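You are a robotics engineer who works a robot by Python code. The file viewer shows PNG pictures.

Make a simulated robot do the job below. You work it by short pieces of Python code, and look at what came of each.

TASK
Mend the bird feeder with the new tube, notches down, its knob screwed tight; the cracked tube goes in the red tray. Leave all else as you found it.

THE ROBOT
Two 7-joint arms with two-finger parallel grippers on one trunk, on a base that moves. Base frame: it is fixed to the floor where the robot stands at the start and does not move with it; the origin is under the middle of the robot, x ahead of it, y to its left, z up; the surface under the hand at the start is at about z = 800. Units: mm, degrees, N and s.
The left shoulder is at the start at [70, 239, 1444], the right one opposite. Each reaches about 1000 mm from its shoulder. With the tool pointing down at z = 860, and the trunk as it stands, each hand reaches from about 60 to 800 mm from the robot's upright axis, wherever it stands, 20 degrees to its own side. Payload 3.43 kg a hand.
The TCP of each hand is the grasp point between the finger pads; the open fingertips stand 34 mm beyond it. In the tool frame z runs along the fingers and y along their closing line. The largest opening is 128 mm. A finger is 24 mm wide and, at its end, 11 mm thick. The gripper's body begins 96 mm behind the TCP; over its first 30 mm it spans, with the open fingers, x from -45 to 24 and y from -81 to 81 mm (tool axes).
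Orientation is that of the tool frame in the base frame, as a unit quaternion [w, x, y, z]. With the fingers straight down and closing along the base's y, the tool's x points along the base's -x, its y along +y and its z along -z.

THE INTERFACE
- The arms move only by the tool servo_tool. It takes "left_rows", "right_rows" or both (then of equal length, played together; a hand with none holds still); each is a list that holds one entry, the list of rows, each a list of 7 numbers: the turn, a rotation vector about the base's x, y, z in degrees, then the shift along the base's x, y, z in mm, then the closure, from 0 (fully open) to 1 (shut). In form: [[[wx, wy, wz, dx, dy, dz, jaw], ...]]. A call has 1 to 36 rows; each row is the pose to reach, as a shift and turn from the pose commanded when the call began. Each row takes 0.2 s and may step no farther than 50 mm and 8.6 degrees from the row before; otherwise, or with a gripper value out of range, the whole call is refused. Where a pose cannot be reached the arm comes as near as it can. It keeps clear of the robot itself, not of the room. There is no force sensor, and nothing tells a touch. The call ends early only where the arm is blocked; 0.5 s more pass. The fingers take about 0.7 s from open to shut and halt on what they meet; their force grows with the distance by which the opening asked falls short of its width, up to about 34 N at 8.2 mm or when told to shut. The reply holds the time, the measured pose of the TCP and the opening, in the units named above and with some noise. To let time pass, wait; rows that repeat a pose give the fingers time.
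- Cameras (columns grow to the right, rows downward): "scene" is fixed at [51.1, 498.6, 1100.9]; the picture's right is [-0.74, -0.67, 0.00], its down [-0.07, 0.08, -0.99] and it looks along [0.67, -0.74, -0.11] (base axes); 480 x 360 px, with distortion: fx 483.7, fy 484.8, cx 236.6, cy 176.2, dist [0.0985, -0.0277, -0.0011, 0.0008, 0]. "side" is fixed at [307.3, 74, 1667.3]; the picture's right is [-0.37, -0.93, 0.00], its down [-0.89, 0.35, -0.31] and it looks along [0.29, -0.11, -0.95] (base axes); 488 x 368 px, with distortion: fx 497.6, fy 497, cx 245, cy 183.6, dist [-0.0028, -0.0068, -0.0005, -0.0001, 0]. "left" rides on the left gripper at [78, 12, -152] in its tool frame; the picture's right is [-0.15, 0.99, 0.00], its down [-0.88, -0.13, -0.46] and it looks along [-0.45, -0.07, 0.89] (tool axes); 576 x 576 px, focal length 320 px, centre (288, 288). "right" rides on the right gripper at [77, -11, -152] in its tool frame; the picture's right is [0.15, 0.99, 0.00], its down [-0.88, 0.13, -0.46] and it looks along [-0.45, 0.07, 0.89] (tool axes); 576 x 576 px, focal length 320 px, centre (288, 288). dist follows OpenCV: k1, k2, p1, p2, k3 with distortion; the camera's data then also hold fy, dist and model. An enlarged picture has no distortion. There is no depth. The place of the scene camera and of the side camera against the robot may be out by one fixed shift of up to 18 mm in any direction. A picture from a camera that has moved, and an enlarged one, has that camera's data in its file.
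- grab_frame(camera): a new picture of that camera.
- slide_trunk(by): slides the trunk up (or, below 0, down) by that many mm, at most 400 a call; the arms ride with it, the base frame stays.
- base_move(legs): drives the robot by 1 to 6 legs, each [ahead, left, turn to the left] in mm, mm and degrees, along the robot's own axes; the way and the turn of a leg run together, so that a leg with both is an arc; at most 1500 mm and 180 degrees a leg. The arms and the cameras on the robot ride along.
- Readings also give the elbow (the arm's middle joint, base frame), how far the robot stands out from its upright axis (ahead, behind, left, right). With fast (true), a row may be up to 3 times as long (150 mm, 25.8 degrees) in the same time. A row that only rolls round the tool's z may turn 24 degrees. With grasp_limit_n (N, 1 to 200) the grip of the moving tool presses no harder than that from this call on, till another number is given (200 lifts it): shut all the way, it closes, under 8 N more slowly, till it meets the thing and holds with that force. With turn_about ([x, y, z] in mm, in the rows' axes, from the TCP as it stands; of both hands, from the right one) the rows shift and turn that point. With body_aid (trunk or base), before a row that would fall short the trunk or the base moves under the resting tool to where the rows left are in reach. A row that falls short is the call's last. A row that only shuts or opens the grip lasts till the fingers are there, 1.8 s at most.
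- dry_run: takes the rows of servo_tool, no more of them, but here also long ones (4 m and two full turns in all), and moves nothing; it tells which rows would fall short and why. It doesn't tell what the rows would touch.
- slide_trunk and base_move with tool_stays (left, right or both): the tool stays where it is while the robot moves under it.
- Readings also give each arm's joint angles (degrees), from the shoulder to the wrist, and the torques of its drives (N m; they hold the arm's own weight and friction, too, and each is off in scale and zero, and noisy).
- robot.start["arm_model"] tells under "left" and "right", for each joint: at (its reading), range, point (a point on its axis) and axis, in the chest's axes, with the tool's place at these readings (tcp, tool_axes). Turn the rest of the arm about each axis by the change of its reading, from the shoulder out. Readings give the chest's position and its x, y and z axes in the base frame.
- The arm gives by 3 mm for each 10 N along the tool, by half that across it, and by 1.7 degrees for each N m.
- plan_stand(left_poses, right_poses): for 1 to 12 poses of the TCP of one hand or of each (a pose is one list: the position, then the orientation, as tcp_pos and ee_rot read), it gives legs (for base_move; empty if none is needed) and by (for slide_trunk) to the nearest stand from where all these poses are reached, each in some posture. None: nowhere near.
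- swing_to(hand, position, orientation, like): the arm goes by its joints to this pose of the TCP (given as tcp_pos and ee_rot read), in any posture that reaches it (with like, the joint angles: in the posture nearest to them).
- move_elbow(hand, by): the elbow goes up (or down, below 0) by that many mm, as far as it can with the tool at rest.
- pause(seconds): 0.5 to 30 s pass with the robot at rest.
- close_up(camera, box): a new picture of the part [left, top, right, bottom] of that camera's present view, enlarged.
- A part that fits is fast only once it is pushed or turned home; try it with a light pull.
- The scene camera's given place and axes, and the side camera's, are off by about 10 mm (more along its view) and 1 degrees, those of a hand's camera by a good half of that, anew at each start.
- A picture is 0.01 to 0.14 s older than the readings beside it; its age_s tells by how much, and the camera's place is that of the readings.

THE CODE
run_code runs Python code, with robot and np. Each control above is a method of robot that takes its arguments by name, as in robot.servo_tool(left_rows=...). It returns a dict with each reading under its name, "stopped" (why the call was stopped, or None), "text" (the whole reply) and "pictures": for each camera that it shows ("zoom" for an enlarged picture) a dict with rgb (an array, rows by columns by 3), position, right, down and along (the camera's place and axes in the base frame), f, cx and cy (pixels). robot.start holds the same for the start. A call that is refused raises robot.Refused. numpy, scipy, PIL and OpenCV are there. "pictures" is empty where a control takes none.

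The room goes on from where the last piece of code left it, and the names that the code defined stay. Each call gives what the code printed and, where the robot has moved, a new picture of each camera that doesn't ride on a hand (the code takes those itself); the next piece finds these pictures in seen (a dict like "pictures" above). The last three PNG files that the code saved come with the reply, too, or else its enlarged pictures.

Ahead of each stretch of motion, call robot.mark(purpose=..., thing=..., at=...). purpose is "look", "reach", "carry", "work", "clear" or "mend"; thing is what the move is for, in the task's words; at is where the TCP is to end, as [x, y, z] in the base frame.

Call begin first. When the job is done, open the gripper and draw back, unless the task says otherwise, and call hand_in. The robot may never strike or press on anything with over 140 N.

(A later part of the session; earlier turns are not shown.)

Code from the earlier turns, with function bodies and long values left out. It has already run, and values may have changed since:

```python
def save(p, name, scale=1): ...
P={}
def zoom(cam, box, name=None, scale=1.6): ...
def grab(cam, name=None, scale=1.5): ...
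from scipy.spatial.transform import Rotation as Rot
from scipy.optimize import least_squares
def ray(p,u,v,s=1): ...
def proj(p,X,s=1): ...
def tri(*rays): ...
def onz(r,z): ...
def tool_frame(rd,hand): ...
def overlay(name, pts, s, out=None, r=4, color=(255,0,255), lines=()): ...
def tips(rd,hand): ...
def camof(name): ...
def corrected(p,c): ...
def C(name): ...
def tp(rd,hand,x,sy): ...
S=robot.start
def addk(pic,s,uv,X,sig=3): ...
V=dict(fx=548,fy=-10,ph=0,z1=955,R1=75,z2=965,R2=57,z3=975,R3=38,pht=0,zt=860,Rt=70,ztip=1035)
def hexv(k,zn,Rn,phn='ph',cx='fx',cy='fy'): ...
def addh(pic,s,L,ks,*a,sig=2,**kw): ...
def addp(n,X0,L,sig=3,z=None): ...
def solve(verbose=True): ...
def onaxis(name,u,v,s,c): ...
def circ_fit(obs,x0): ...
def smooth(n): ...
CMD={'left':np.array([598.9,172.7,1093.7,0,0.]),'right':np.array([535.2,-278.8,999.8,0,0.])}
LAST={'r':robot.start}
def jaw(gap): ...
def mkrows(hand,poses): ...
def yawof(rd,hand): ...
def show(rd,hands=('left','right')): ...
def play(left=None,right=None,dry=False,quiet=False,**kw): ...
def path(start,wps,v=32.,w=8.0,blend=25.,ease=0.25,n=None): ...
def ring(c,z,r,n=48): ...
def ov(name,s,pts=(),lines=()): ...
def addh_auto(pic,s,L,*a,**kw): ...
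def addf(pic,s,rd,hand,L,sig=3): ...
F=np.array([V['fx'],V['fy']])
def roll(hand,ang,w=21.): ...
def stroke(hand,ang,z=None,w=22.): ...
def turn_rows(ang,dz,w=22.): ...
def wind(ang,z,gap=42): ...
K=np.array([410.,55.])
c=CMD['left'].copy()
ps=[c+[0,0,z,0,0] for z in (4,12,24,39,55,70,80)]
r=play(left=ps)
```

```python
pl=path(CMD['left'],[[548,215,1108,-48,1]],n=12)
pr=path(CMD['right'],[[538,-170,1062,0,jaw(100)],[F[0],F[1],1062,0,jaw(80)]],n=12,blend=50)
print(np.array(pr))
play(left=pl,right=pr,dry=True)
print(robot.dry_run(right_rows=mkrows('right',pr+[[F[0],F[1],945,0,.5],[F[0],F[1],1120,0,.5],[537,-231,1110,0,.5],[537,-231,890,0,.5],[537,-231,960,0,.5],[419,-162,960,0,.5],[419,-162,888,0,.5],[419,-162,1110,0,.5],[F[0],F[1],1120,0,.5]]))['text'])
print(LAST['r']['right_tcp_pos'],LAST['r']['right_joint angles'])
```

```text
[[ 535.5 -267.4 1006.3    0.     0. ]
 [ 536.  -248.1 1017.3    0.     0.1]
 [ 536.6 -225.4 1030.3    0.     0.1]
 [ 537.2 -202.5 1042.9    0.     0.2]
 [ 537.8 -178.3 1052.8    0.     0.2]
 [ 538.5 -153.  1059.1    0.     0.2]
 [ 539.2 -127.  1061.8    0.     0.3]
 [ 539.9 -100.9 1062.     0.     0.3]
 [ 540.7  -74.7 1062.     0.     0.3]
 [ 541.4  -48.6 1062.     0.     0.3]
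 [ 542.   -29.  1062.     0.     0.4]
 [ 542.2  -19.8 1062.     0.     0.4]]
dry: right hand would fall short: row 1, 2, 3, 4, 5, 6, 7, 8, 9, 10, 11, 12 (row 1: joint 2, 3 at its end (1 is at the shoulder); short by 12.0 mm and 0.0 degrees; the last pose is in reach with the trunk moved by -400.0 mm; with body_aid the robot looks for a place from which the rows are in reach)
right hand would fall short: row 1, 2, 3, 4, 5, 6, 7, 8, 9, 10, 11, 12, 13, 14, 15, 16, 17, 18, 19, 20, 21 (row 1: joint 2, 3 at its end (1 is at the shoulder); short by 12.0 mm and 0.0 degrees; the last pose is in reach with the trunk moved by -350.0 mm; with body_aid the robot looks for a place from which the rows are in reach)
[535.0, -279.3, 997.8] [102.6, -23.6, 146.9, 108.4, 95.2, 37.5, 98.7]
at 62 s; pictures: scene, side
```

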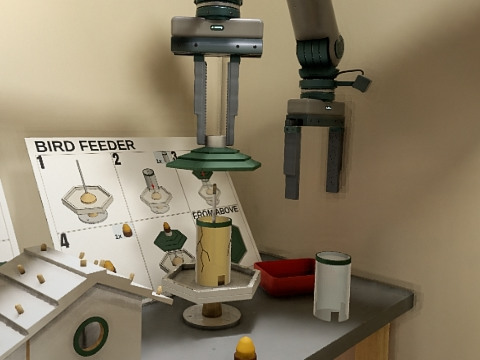

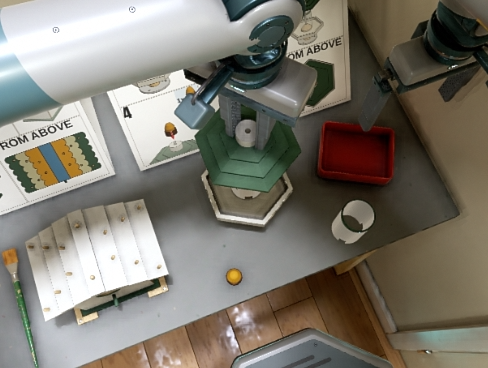

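```python
AM=robot.start['arm_model']
def fk(hand,q):
    m=AM[hand]; R=np.eye(3); t=np.zeros(3); pts=[]
    for i in range(7):
        p=np.array(m['point'][i]); a=np.array(m['axis'][i]); a=a/np.linalg.norm(a)
        pts.append(R@p+t)
        Ri=Rot.from_rotvec(a*np.radians(q[i]-m['at'][i])).as_matrix()
        t=R@(p-Ri@p)+t; R=R@Ri
    return R@np.array(m['tcp'])+t, R@np.array(m['tool_axes']).T, np.array(pts)
def Rdown(yaw): return Rot.from_euler('z',yaw,degrees=True).as_matrix()@np.diag([-1,1,-1.])
def iks(hand,X,yaw,chest=(6.5,0,1444),N=40,seed=0):
    m=AM[hand]; rg=np.array(m['range']); rng=np.random.default_rng(seed); out=[]
    for k in range(N):
        q0=rg[:,0]+(rg[:,1]-rg[:,0])*rng.uniform(.05,.95,7)
        def f(q):
            t,R,_=fk(hand,q); return np.concatenate([t+chest-X,200*Rot.from_matrix(R@Rdown(yaw).T).as_rotvec()])
        s=least_squares(f,q0,bounds=(rg[:,0],rg[:,1]),max_nfev=60)
        if s.cost<1: out.append((s.x,fk(hand,s.x)[2][3]+chest))
    out.sort(key=lambda o:o[0][2]); return out
for X,ch in [([542,-20,945],1444),([542,-20,1115],1444),([537,-231,890],1444),([542,-20,1115],1050)]:
    print(X,ch)
    for q,e in iks('right',np.array(X,float),0,(6.5,0,ch),N=24)[::2]: print('  ',q,e)
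def Q(yaw):
    x,y,z,w=Rot.from_matrix(Rdown(yaw)).as_quat(); return [float(w),float(x),float(y),float(z)]
poses=[[542.,-20.,945.]+Q(0),[542.,-20.,1120.]+Q(0),[537.,-231.,890.]+Q(0),[419.,-162.,888.]+Q(0)]
print(robot.plan_stand(right_poses=poses)['text'])
print(robot.plan_stand(left_poses=poses)['text'])
grab('left','l_16'); grab('right','r_16'); zoom('side',[200,200,488,368],'sd_16',2)
```

```text
[542, -20, 945] 1444
   [  95.4   -1.9 -146.6   91.6   98.   -33.3   86.1] [ 498.  -208.1 1459.3]
   [  95.2   -1.9 -146.2   91.6   97.5  -33.8   86.5] [ 498.1 -208.3 1458.4]
   [  63.7   17.   -94.6   91.6 -115.7   79.2 -102. ] [ 445.3 -335.  1258. ]
   [  55.2   16.9  -82.3   91.8 -123.    87.9 -106.8] [ 418.  -333.9 1210.4]
   [  44.5   13.9  -66.2   91.6 -133.9   98.6 -115.3] [ 377.3 -314.  1153.3]
   [  38.2   10.4  -56.2   91.6   37.9 -104.5   58.1] [ 349.2 -291.4 1121.9]
   [  34.9    8.   -50.7   91.6   32.8 -107.4   53.7] [ 333.  -275.1 1106.5]
[542, -20, 1115] 1444
   [ 118.3   -3.1 -147.   103.6  122.3  -32.7   72.9] [ 457.7 -199.8 1624.7]
   [  80.3   19.6  -92.4  103.9 -100.    86.4  -95.3] [ 478.7 -353.3 1375.3]
   [ 71.6  18.8 -81.  103.6  74.  -96.8  82.5] [ 466.9 -348.2 1320.2]
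   [  66.8   17.8  -74.6  103.5   70.3 -102.4   80.6] [ 457.8 -341.4 1289.6]
   [  60.9   15.8  -66.6  103.6 -114.9  109.3 -102.3] [ 444.4 -328.6 1253. ]
   [  57.9   14.5  -62.6  103.6   62.1 -112.8   75.8] [ 436.5 -319.4 1234.7]
[537, -231, 890] 1444
   [  88.6   24.5 -146.5   95.8   79.3  -33.7   77.6] [ 466.7 -401.7 1409.2]
   [  57.4   40.   -93.    95.8 -118.4   69.9 -118.4] [ 364.1 -490.9 1256.2]
   [  40.    37.5  -66.1   96.  -128.7   84.3 -127.7] [ 311.3 -477.6 1179.5]
   [ 25.6  28.4 -40.7  95.8  37.9 -97.6  38.6] [ 261.3 -425.7 1107.2]
   [  18.2  -19.7   22.7   95.8  -25.6 -105.   -24.1] [ 227.6 -107.9 1067.5]
[542, -20, 1115] 1050
   [ 134.4   14.1 -108.8   87.4  -46.8   88.  -115. ] [ 377.9 -315.5 1340.4]
   [ 113.2   15.1  -76.2   87.5  -66.9  109.6 -100.8] [ 453.8 -322.  1225.5]
   [ 109.2   13.9  -70.    87.4  109.6 -114.3   81.1] [ 465.1 -313.7 1202.3]
   [108.8  13.7 -69.4  87.4 -70.8 114.9 -98.7] [ 466.2 -312.9 1199.7]
   [ 108.8   13.7  -69.3   87.4  109.2 -114.9   81.4] [ 466.4 -312.6 1199.4]
legs: [[0.0, 0.0, 15.0]]
by: 0.0
legs: [[150.0, 0.0, 0.0]]
by: -100.0
at 62 s; pictures: scene, side, l_16.png, r_16.png, sd_16.png
```

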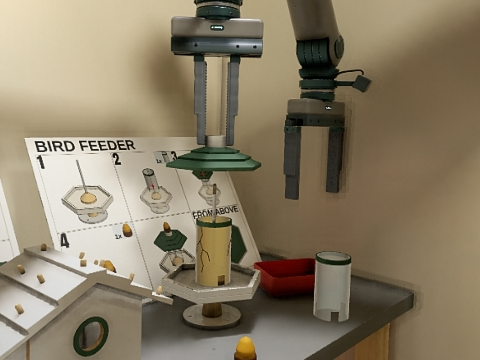

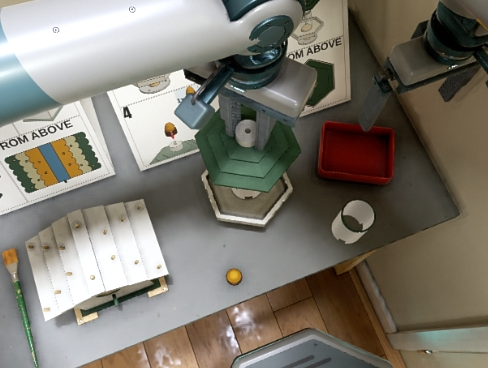

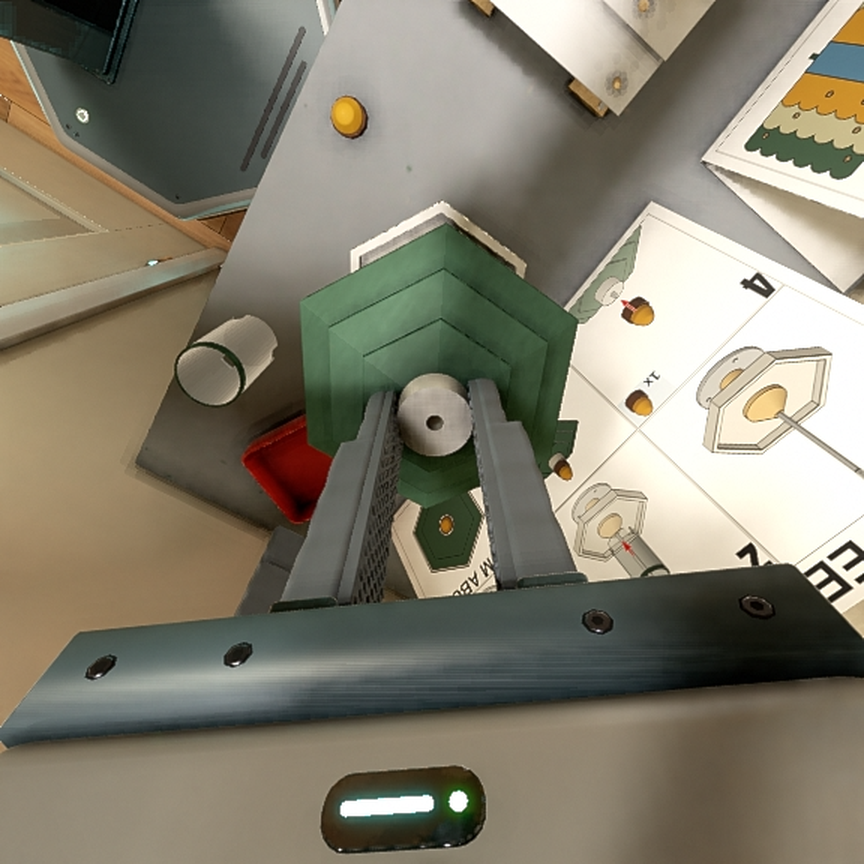

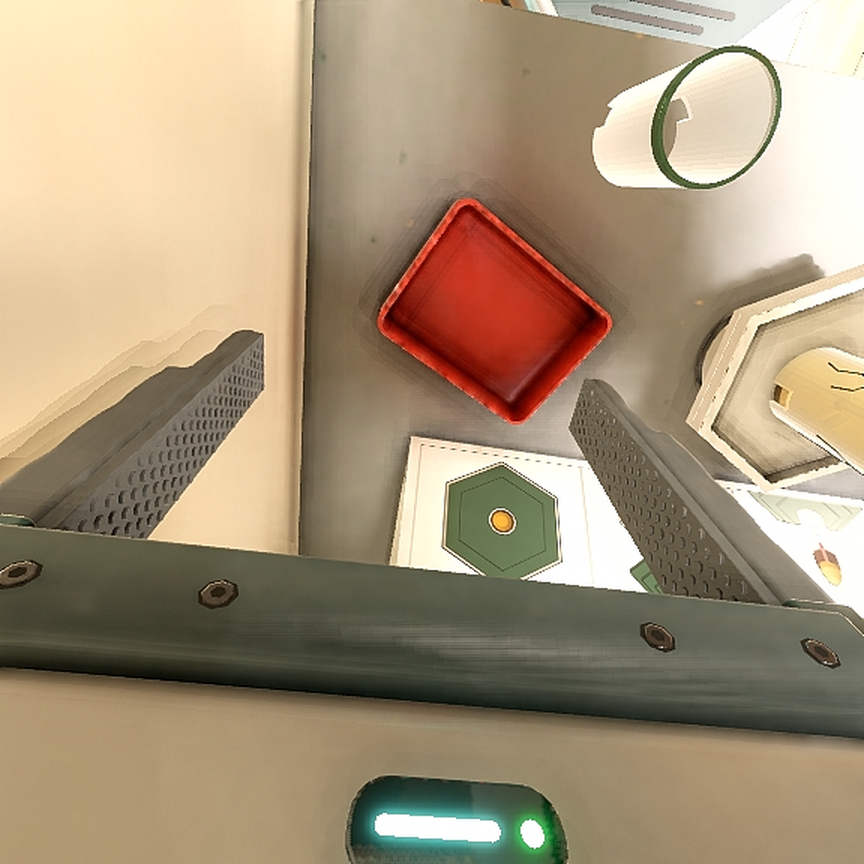

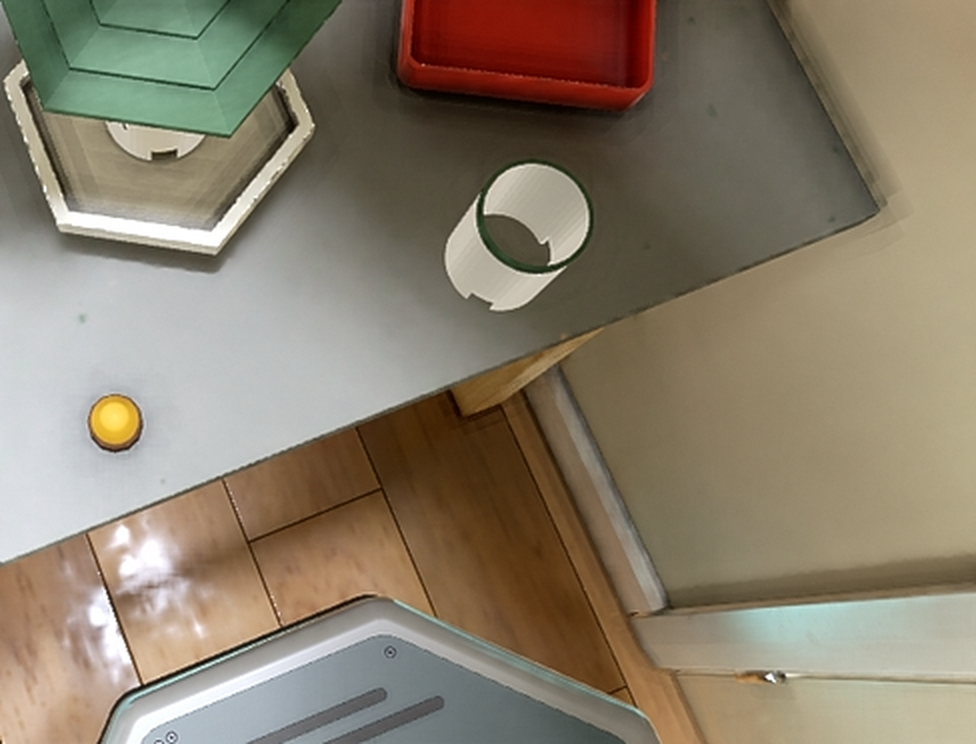

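```python
P['sd_16f']=seen['side']
print('base corner',tri(ray(C('sd_16'),378,597,2),ray(C('l_11'),293,249,1.5)))
print('base corner',tri(ray(C('sd_16'),118,700,2),ray(C('l_11'),413,146,1.5)))
print('base corner',tri(ray(C('sd_16'),645,716,2),ray(C('l_11'),131,229,1.5)))
print('leg foot',onz(ray(C('sd_16'),464,416,2),0), 'skirting',onz(ray(C('sd_16'),630,613,2),0), onz(ray(C('sd_16'),524,392,2),0),'door frame',onz(ray(C('sd_16'),655,668,2),0))
rg=np.array(AM['right']['range']); q00=np.array(LAST['r']['right_joint angles'])
def margin(X,yaw,stand,hand='right',q0=q00,dz=0):
    dx,dy,th=stand; Rz=Rot.from_euler('z',-th,degrees=True).as_matrix()
    Xl=Rz@(np.array(X,float)-[dx,dy,0]); rg=np.array(AM[hand]['range'])
    best=None
    for mg in (0,3,6,10,15):
        def f(q):
            t,R,_=fk(hand,q); return np.concatenate([t+[6.5,0,1444+dz]-Xl,200*Rot.from_matrix(R@Rdown(yaw-th).T).as_rotvec()])
        lo,hi=rg[:,0]+mg-.6,rg[:,1]-mg+.6
        s=least_squares(f,np.clip(q0,lo+.1,hi-.1),bounds=(lo,hi),max_nfev=40)
        if s.cost<1: best=mg
        else: break
    return best
T=[[542,-20,945],[542,-20,1115],[537,-231,890],[537,-231,1080],[419,-162,888],[419,-162,1080]]
for st in [(0,0,20),(0,0,28),(0,0,35),(0,260,0),(0,320,0),(0,380,0),(0,100,22),(0,100,28),(0,180,18),(-80,100,22),(-100,260,0)]:
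    print(st,[margin(X,st[2],st) for X in T])
```

```text
base corner (array([ 274.1, -112.2,  236.3]), array([0.9, 0.9]))
base corner (array([277.5, 113.8, 205.6]), array([0.1, 0.1]))
base corner (array([ 117. , -266.8,  266.3]), array([0.9, 0.9]))
leg foot [ 396.7 -292.     0. ] skirting [ 170.7 -361.6    0. ] [ 396.7 -357.     0. ] door frame [ 117.6 -361.5   -0. ]
(0, 0, 20) [None, None, 0, None, 0, None]
(0, 0, 28) [None, None, 0, 0, 3, None]
(0, 0, 35) [3, 3, 10, None, 6, None]
(0, 260, 0) [0, None, None, None, 6, None]
(0, 320, 0) [6, None, None, None, None, 6]
(0, 380, 0) [3, None, None, None, None, 3]
(0, 100, 22) [0, 0, 6, 0, 10, None]
(0, 100, 28) [0, 6, 6, None, 10, None]
(0, 180, 18) [3, None, None, 0, 6, 3]
(-80, 100, 22) [0, 3, None, None, 3, None]
(-100, 260, 0) [None, 0, None, 0, None, None]
at 62 s; pictures: none, as the robot has not moved
```

```python
def local(X,st):
    dx,dy,th=st; return Rot.from_euler('z',-th,degrees=True).as_matrix()@(np.array(X,float)-[dx,dy,0])
SEQ=[[542,-20,1062],[542,-20,945],[542,-20,1115],[537,-200,1100],[537,-231,1000],[537,-231,890],[537,-231,960],[419,-162,960],[419,-162,888],[419,-162,1080],[480,-90,1115],[542,-20,1115],[542,-20,945],[542,-20,1062]]
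for st in [(0,0,25),(0,0,30),(0,0,35),(0,0,40),(0,260,0),(0,320,0),(0,100,22),(0,100,28),(0,180,18),(0,60,30)]:
    ps=[list(local(X,st))+[0,0.5] for X in SEQ]
    print(st,local(SEQ[0],st),robot.dry_run(right_rows=mkrows('right',ps))['text'][:330])
print(robot.dry_run(right_rows=mkrows('right',[[535.2,-278.8,1060,0,0]]))['text'])
print(robot.dry_run(right_rows=mkrows('right',[[535.2,-290,1060,0,0]]))['text'])
print(robot.dry_run(right_rows=mkrows('right',[[500,-278.8,1060,0,0]]))['text'])
print(robot.dry_run(right_rows=mkrows('right',[[570,-278.8,1060,0,0]]))['text'])
```

```text
(0, 0, 25) [ 482.8 -247.2 1062. ] right hand would fall short: row 1, 2, 3, 4, 10, 11, 12, 13, 14 (row 1: joint 2, 3 at its end (1 is at the shoulder); short by 85.0 mm and 0.0 degrees; another posture of the arm reaches the last pose; with body_aid the robot looks for a place from which the rows are in reach)
(0, 0, 30) [ 459.4 -288.3 1062. ] right hand would fall short: row 1, 2, 3, 10, 11, 12, 13, 14 (row 1: joint 2, 3 at its end (1 is at the shoulder); short by 87.0 mm and 0.0 degrees; another posture of the arm reaches the last pose; with body_aid the robot looks for a place from which the rows are in reach)
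(0, 0, 35) [ 432.5 -327.3 1062. ] right hand would fall short: row 10, 11 (row 10: joint 4 at its end (1 is at the shoulder); short by 91.0 mm and 0.0 degrees; another posture of the arm reaches the last pose; with body_aid the robot looks for a place from which the rows are in reach)
(0, 0, 40) [ 402.3 -363.7 1062. ] right hand would fall short: row 10, 11, 12 (row 10: joint 4 at its end (1 is at the shoulder); short by 101.0 mm and 0.0 degrees; another posture of the arm reaches the last pose; with body_aid the robot looks for a place from which the rows are in reach)
(0, 260, 0) [ 542. -280. 1062.] right hand would fall short: row 3, 12, 13 (row 3: joint 2, 3 at its end (1 is at the shoulder); short by 53.0 mm and 0.0 degrees; another posture of the arm reaches the last pose; with body_aid the robot looks for a place from which the rows are in reach)
(0, 320, 0) [ 542. -340. 1062.] every row is in reach
(0, 100, 22) [ 457.6 -314.3 1062. ] right hand would fall short: row 10 (row 10: joint 4 at its end (1 is at the shoulder); short by 24.0 mm and 0.0 degrees; another posture of the arm reaches the last pose; with body_aid the robot looks for a place from which the rows are in reach)
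(0, 100, 28) [ 422.2 -360.4 1062. ] right hand would fall short: row 10, 11 (row 10: joint 4 at its end (1 is at the shoulder); short by 47.0 mm and 0.0 degrees; another posture of the arm reaches the last pose; with body_aid the robot looks for a place from which the rows are in reach)
(0, 180, 18) [ 453.7 -357.7 1062. ] every row is in reach
(0, 60, 30) [ 429.4 -340.3 1062. ] right hand would fall short: row 10, 11 (row 10: joint 4 at its end (1 is at the shoulder); short by 67.0 mm and 0.0 degrees; another posture of the arm reaches the last pose; with body_aid the robot looks for a place from which the rows are in reach)
right hand would fall short: row 1 (row 1: joint 2, 3 at its end (1 is at the shoulder); short by 30.0 mm and 0.0 degrees; another posture of the arm reaches the last pose; with body_aid the robot looks for a place from which the rows are in reach)
every row is in reach
right hand would fall short: row 1 (row 1: joint 2, 3 at its end (1 is at the shoulder); short by 59.0 mm and 0.0 degrees; another posture of the arm reaches the last pose; with body_aid the robot looks for a place from which the rows are in reach)
every row is in reach
at 62 s; pictures: scene, side
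```

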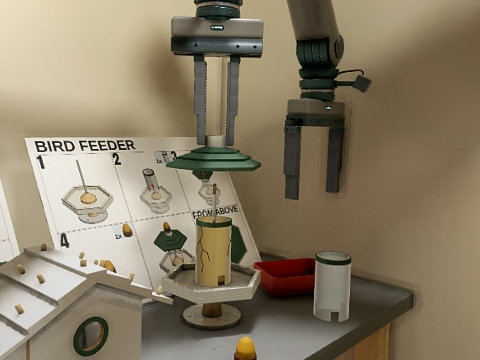

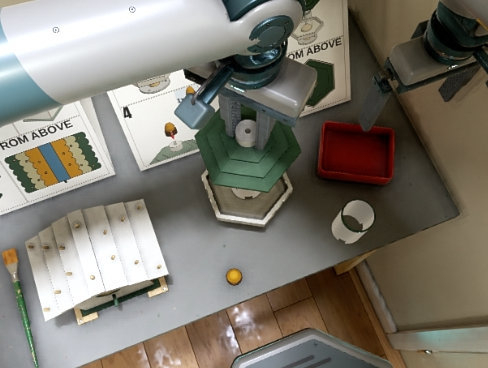

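```python
def stand_of(leg):
    a,l,th=leg; t=np.radians(th); s=np.sin(t)/t; c=(1-np.cos(t))/t
    return (a*s-l*c, a*c+l*s, th)
def world(X,st):
    return Rot.from_euler('z',st[2],degrees=True).as_matrix()@np.array(X,float)+[st[0],st[1],0]
SEQ=[[542,-20,1050],[542,-20,945],[542,-20,1118],[540,-100,1110],[537,-231,1000],[537,-231,890],[537,-231,960],[419,-162,960],[419,-162,888],[425,-162,1000],[470,-120,1100],[542,-20,1118],[542,-20,945],[542,-20,1062]]
for leg in [(0,100,22),(0,100,25),(0,130,20),(0,130,23),(0,160,20),(0,160,17)]:
    st=stand_of(leg); out=[]
    for d in [(0,0,0),(0,20,0),(-20,0,0),(0,0,20),(20,-20,0)]:
        ps=[[565,-282,1060,0,.5]]+[list(local(X,st)+d)+[0,0.5] for X in SEQ]
        t=robot.dry_run(right_rows=mkrows('right',ps))['text']; out.append('ok' if 'every' in t else t[28:62])
    print(leg,np.array(st),world([565,-282,1060],st),out)
```

```text
(0, 100, 22) [-19.   97.6  22. ] [ 610.5   47.7 1060. ] ['ok', ' row 4, 13 (row 4: the arm would m', 'ok', 'ok', 'ok']
(0, 100, 25) [-21.5  96.9  25. ] [ 609.8   80.1 1060. ] ['ok', 'ok', 'ok', 'ok', 'ok']
(0, 130, 20) [-22.5 127.4  20. ] [ 604.9   55.6 1060. ] ['ok', 'ok', 'ok', 'ok', 'ok']
(0, 130, 23) [-25.7 126.5  23. ] [ 604.5   87.7 1060. ] ['ok', 'ok', 'ok', 'ok', 'ok']
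(0, 160, 20) [-27.6 156.8  20. ] [ 599.7   85.  1060. ] ['ok', 'ok', 'ok', 'ok', 'ok']
(0, 160, 17) [-23.6 157.7  17. ] [ 599.2   53.2 1060. ] ['ok', 'ok', 'ok', 'ok', 'ok']
at 62 s; pictures: scene, side
```

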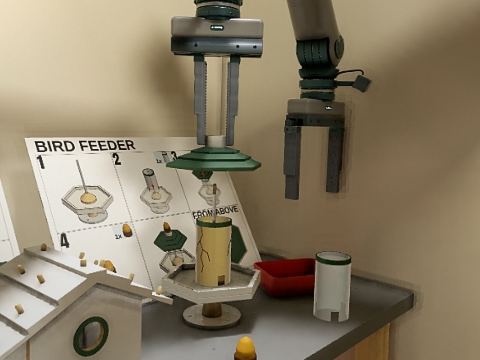

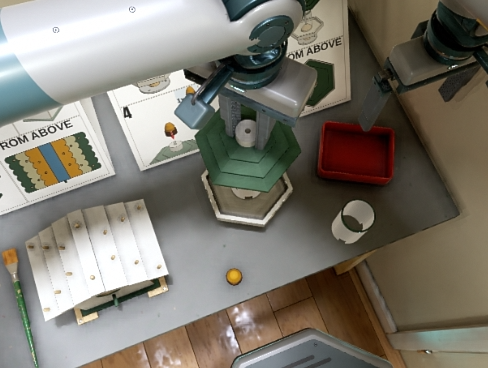

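```python
CMD['right'][:3]=[535.2,-279.0,999.0]
pr=path(CMD['right'],[[570,-279,1058,0,jaw(84)]],v=25)
d=play(right=pr,dry=True)
if 'every' in d['text']:
    robot.mark(purpose='reach',thing='cracked tube',at=[float(F[0]),float(F[1]),945])
    r=play(right=pr)
    r=robot.base_move(legs=[[0,130,20]]); LAST['r']=r
    print(r['text'])
    print({k:(v['position'],v['along']) for k,v in r['pictures'].items()})
    grab('right','r_17')
```

```text
dry: every row is in reach
right tcp [ 566.9 -279.3 1058.5] cmd [ 570. -279. 1058.    0.] yaw -0.0 tilt [-0.34, 0.0] gap 84.1 
   q [109.7, -23.7, 146.0, 106.5, 81.4, 40.2, 110.6] tau [25.39, 1.53, -6.33, 1.12, 0.17, 0.26, -0.11] elbow [456.4, -82.3, 1551.0]
t 64.2 stopped None chest [6.7, -0.2, 1441.9]
t: 66.2
left_tcp_pos: [492.8, 297.9, 1099.3]
left_ee_rot: [0.001, 0.242, 0.97, -0.001]
left_finger_gap: 30.5
left_joint angles: [83.1, 14.0, -97.4, 100.7, 81.3, -82.3, 39.6]
left_joint torques: [23.38, -0.95, 11.08, -0.16, -0.19, 0.39, 0.28]
left_elbow: [329.2, 589.4, 1389.4]
right_tcp_pos: [604.8, 62.4, 1058.0]
right_ee_rot: [-0.001, -0.174, 0.985, -0.001]
right_finger_gap: 84.1
right_joint angles: [109.8, -23.6, 146.2, 106.8, 82.0, 40.0, 109.9]
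right_joint torques: [24.55, 1.74, -6.9, 0.72, -0.07, 0.25, 0.03]
right_elbow: [437.3, 204.9, 1554.1]
trunk travel left (down, up): [-922.0, 18.0]
robot x, y, heading: [-23.2, 129.9, 20.0]
stands out: [621.0, 299.0, 375.0, 343.0]
chest position: [-17.6, 133.2, 1441.7]
chest axes: [[0.9393, 0.3432, -0.0046], [-0.3432, 0.9393, -0.0015], [0.0038, 0.003, 1.0]]
{}
at 66 s; pictures: scene, side, r_17.png
```

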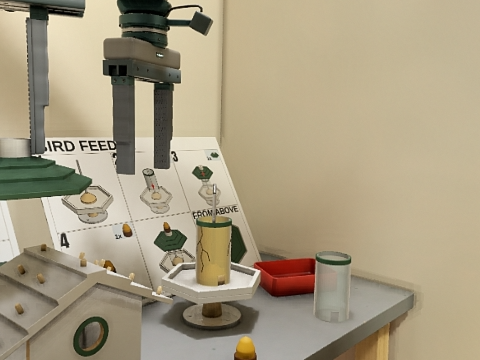

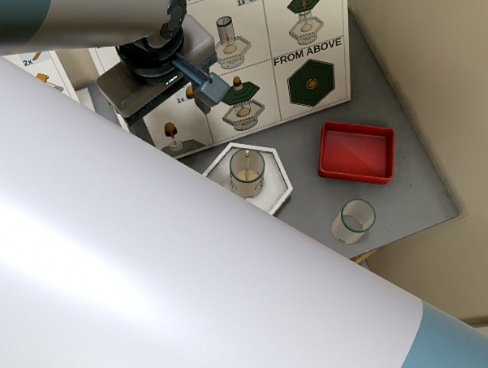

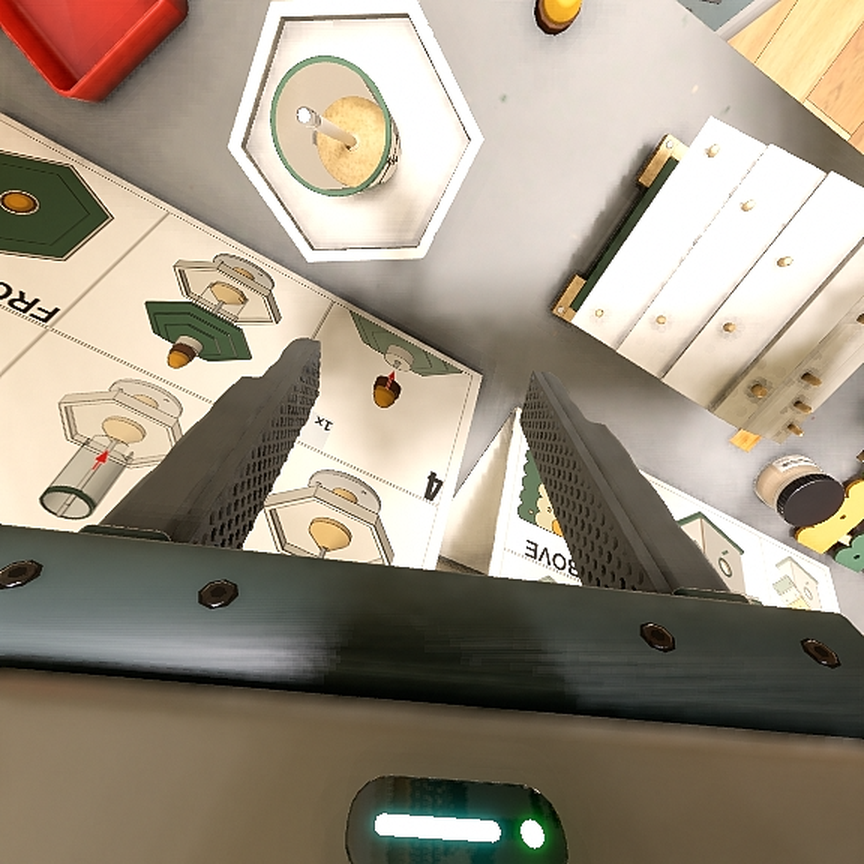

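```python
CMD['right']=np.array([605.5,62.6,1058,20.1,jaw(84)]); CMD['left']=np.array([492.8,297.9,1098.5,-28,1])
zoom('right',[140,0,330,190],'r_18',1.6)
ov('r_18',1.6,[[F[0],F[1],1007]]+[hexv(k,'zt','Rt','pht')(V) for k in range(6)],[ring(F,952.5,27)])
zoom('scene',[100,130,270,260],'sc_18',2); ov('sc_18',2,tips(r,'right')+[[F[0],F[1],1007]],[ring(F,952.5,27)])
pr=path(CMD['right'],[[F[0],F[1],1056,20,jaw(84)],[F[0],F[1],1005,20,jaw(78)]],v=28,blend=30)
print(np.array(pr))
play(right=pr+[[F[0],F[1],945,20,.5]],dry=True)
```

```text
[[ 598.6   53.7 1057.8   20.1    0.3]
 [ 587.    38.5 1057.4   20.1    0.3]
 [ 573.3   20.6 1057.    20.     0.3]
 [ 559.6    2.8 1056.5   20.     0.3]
 [ 546.7  -14.  1050.1   20.     0.3]
 [ 542.2  -19.8 1029.8   20.     0.4]
 [ 542.2  -19.8 1012.9   20.     0.4]
 [ 542.2  -19.8 1005.    20.     0.4]]
dry: every row is in reach
at 66 s; pictures: scene, side, r_18.png, sc_18.png
```

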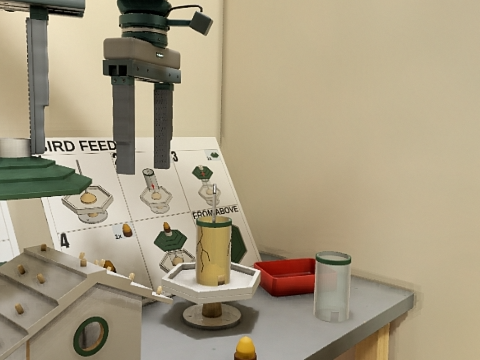

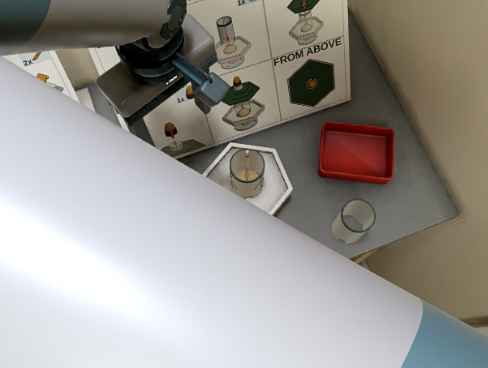

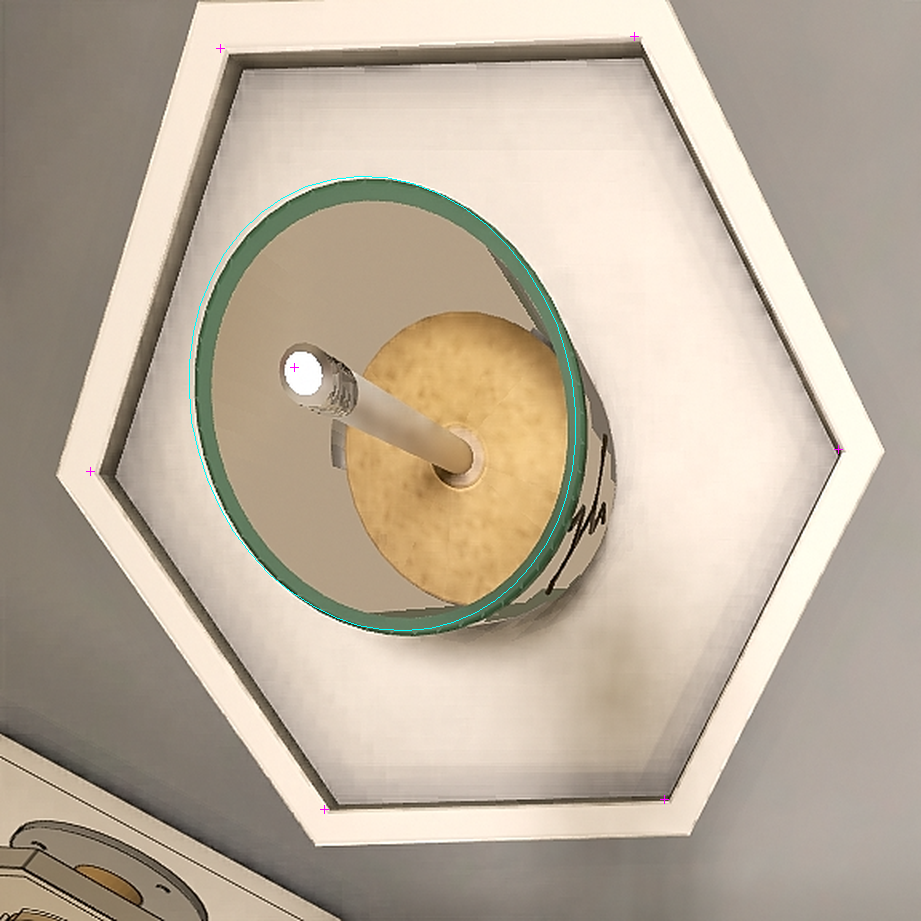

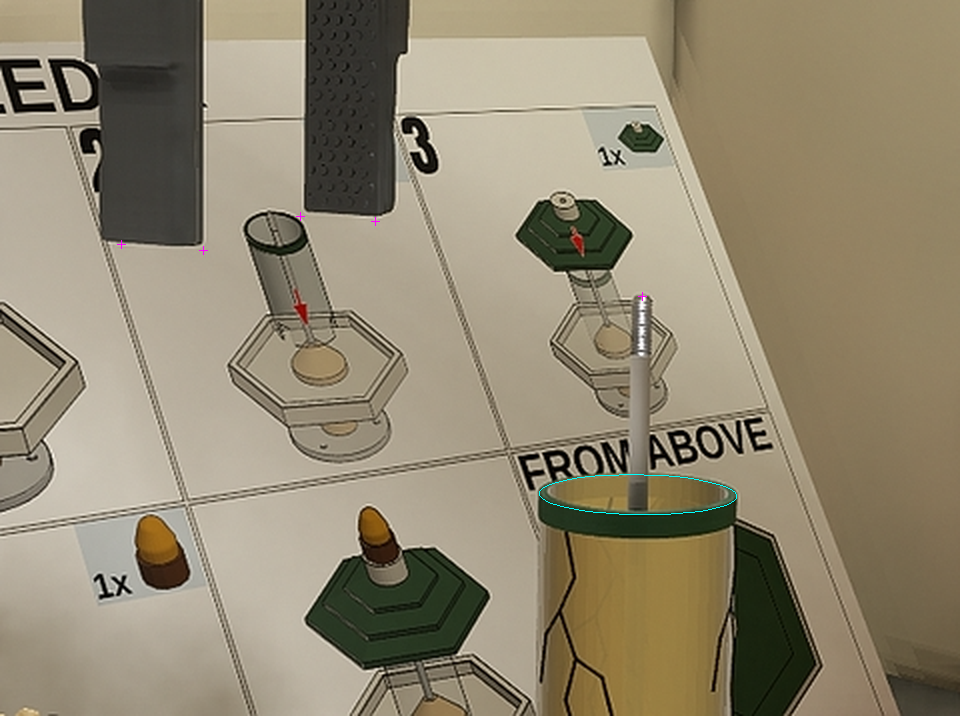

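```python
pr=path(CMD['right'],[[F[0],F[1],1056,20,jaw(84)],[F[0],F[1],948,20,jaw(76)]],v=28,blend=30)
r=play(right=pr)
zoom('scene',[160,170,270,300],'sc_19',2); ov('sc_19',2,tips(r,'right')+[[F[0],F[1],1007]],[ring(F,952.5,27)])
zoom('right',[168,170,408,410],'r_19',1.6)
ov('r_19',1.6,tips(r,'right')+[[F[0],F[1],1007]],[ring(F,952.5,27)])
```

```text
right tcp [541.6 -21.7 948.2] cmd [542.2 -19.8 948.   20. ] yaw 20.0 tilt [-0.07, -0.25] gap 76.2 
   q [96.4, -16.2, 146.9, 112.2, 110.5, 37.1, 77.0] tau [24.17, 0.3, -5.74, 3.12, 0.19, 0.21, -0.04] elbow [481.3, 167.6, 1461.7]
t 69.7 stopped None chest [-16.1, 130.7, 1441.0]
at 70 s; pictures: scene, side, sc_19.png, r_19.png
```

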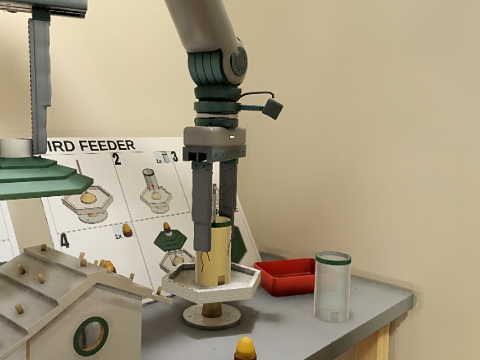

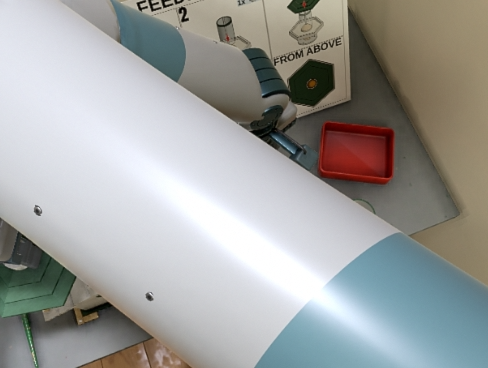

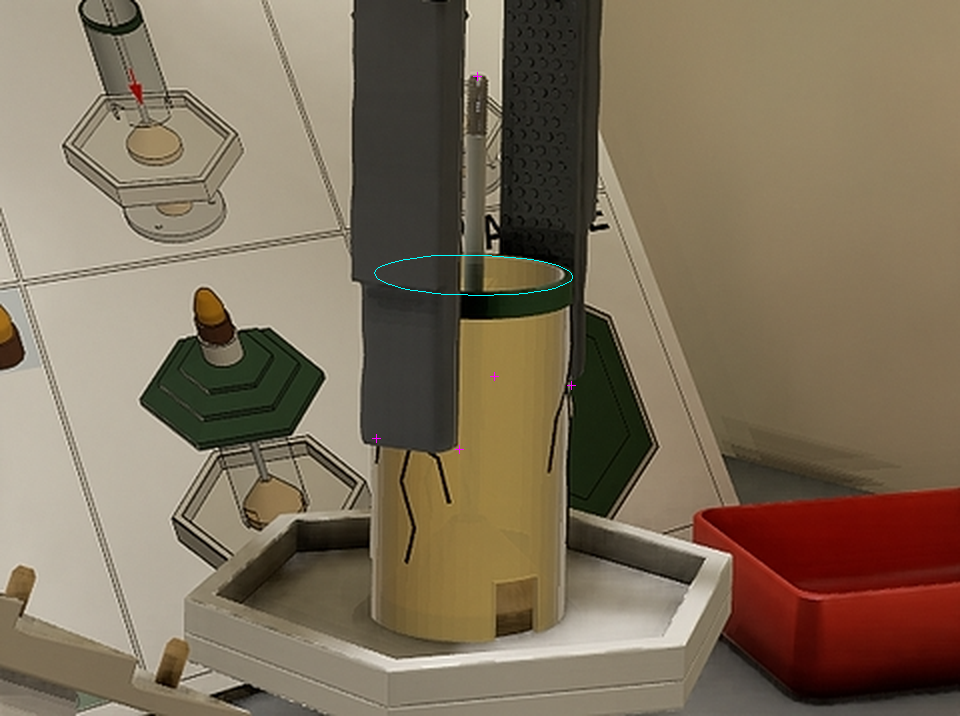

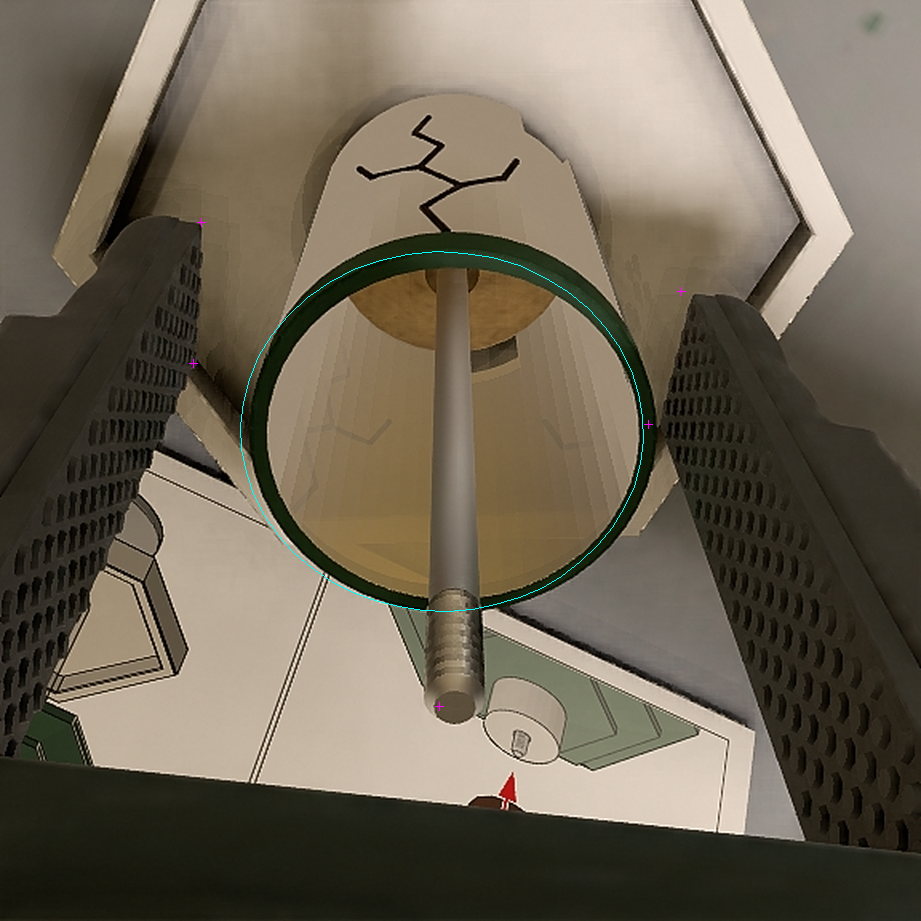

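```python
print(proj(C('r_19'),np.array(tips(r,'right')),1.6))
t,R=tool_frame(r,'right')
print('cam in tool',R.T@(P['r_19']['position']-t), tool_frame(S,'right')[1].T@(P['r_ff']['position']-tool_frame(S,'right')[0]))
X=onz(ray(C('r_19'),455,707,1.6),1007); print('rod',X,R.T@(X-t))
def ringfit(name,s,uvs,r0):
    def f(x): return [np.hypot(*(onz(ray(C(name),*uv,s),x[2])[:2]-x[:2]))-r0 for uv in uvs]
    return f
f=ringfit('r_19',1.6,[(248,430),(656,430),(420,610),(520,601),(272,520),(625,525)],27.3)
s=least_squares(f,[542,-20,952]); print(s.x,s.fun,R.T@(s.x-t))
for uv in [(200,222),(693,297)]:
    X=onz(ray(C('r_19'),*uv,1.6),t[2]-34); print('tip',R.T@(X-t))
```

```text
[[193.4 363.9]
 [201.4 222.7]
 [648.2 424.8]
 [681.5 291.5]]
cam in tool [  78.7  -11.5 -152.6] [  78.2  -11.9 -152.2]
rod [ 541.5  -18.5 1007. ] [ -0.9   2.9 -58.8]
[541.3 -18.9 952.9] [-0.2  0.1 -0.  -0.1  0.2 -0. ] [-0.6  2.7 -4.7]
tip [ 12.  -38.3  34.2]
tip [11.4 40.1 33.9]
at 70 s; pictures: none, as the robot has not moved
```

```python
CMD['right'][:2]-=[-0.3,1.8]
TR=np.array([537.,-229.])
c=np.array([F[0],F[1],948,20,jaw(66)]); c2=c.copy(); c2[4]=1
r=play(right=[c,c2],grasp_limit_n=15)
robot.mark(purpose='carry',thing='cracked tube',at=[537,-229,893.5])
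up=[c2+[0,0,z,0,0] for z in (5,16,38,68,100,130,155)]
rest=path(up[-1],[[F[0],F[1],1128,20,1],[540,-130,1112,20,1],[TR[0],TR[1],1010,20,1],[TR[0],TR[1],908,20,1]],v=32,blend=35)
pr=up+rest+[np.array([TR[0],TR[1],z,20,1]) for z in (899,895,893.5)]
print(np.array(pr)); play(right=pr,dry=True)
zoom('right',[168,170,408,410],'r_20',1.6)
```

```text
right tcp [542.2 -19.5 949.5] cmd [542.2 -19.8 948.   20. ] yaw 20.0 tilt [-0.11, -0.02] gap 53.2 
   q [96.6, -16.3, 147.0, 112.1, 110.2, 37.1, 77.4] tau [24.61, 0.14, -6.05, 4.04, 0.09, 0.18, 0.01] elbow [481.1, 166.9, 1460.7]
t 71.3 stopped None chest [-16.0, 130.7, 1441.0]
[[ 542.2  -19.8  953.    20.     1. ]
 [ 542.2  -19.8  964.    20.     1. ]
 [ 542.2  -19.8  986.    20.     1. ]
 [ 542.2  -19.8 1016.    20.     1. ]
 [ 542.2  -19.8 1048.    20.     1. ]
 [ 542.2  -19.8 1078.    20.     1. ]
 [ 542.2  -19.8 1103.    20.     1. ]
 [ 542.2  -19.9 1117.7   20.     1. ]
 [ 541.8  -42.1 1124.3   20.     1. ]
 [ 541.2  -71.3 1120.5   20.     1. ]
 [ 540.6 -100.5 1116.1   20.     1. ]
 [ 540.  -128.2 1106.5   20.     1. ]
 [ 539.3 -151.9 1089.3   20.     1. ]
 [ 538.7 -172.5 1068.2   20.     1. ]
 [ 538.1 -193.  1047.1   20.     1. ]
 [ 537.5 -212.9 1025.4   20.     1. ]
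 [ 537.1 -225.8  999.    20.     1. ]
 [ 537.  -229.   969.9   20.     1. ]
 [ 537.  -229.   940.4   20.     1. ]
 [ 537.  -229.   918.3   20.     1. ]
 [ 537.  -229.   908.    20.     1. ]
 [ 537.  -229.   899.    20.     1. ]
 [ 537.  -229.   895.    20.     1. ]
 [ 537.  -229.   893.5   20.     1. ]]
dry: every row is in reach
at 71 s; pictures: scene, side, r_20.png
```

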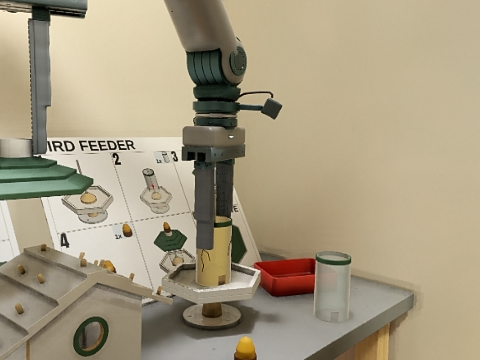

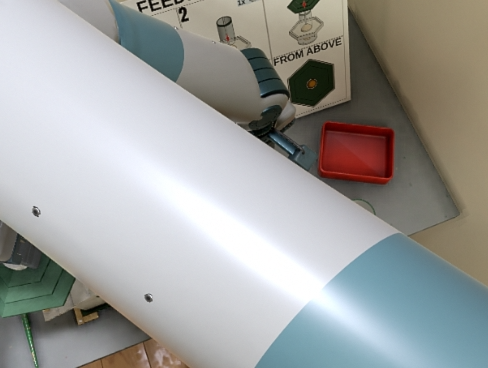

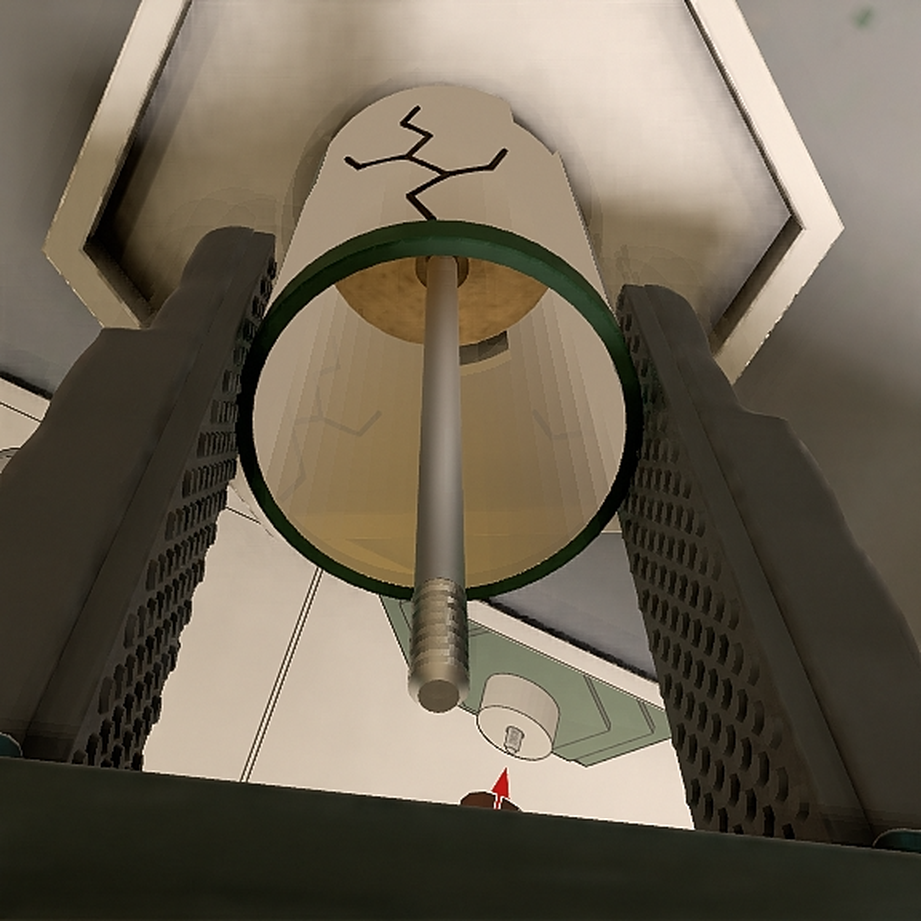

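```python
r=play(right=pr)
zoom('scene',[235,205,365,325],'sc_21',2)
grab('right','r_21')
zoom('scene',[160,170,270,305],'sc_21b',2)
```

```text
right tcp [ 536.4 -230.1  894.4] cmd [ 537.  -229.   893.5   20. ] yaw 20.0 tilt [-0.11, -0.02] gap 53.2 
   q [78.0, 0.4, 129.3, 102.5, 114.2, 56.0, 65.3] tau [21.74, 2.91, -8.22, 4.36, 0.1, 0.31, -0.08] elbow [527.3, 44.2, 1332.5]
t 76.4 stopped None chest [-15.8, 128.3, 1441.0]
at 76 s; pictures: scene, side, sc_21.png, r_21.png, sc_21b.png
```

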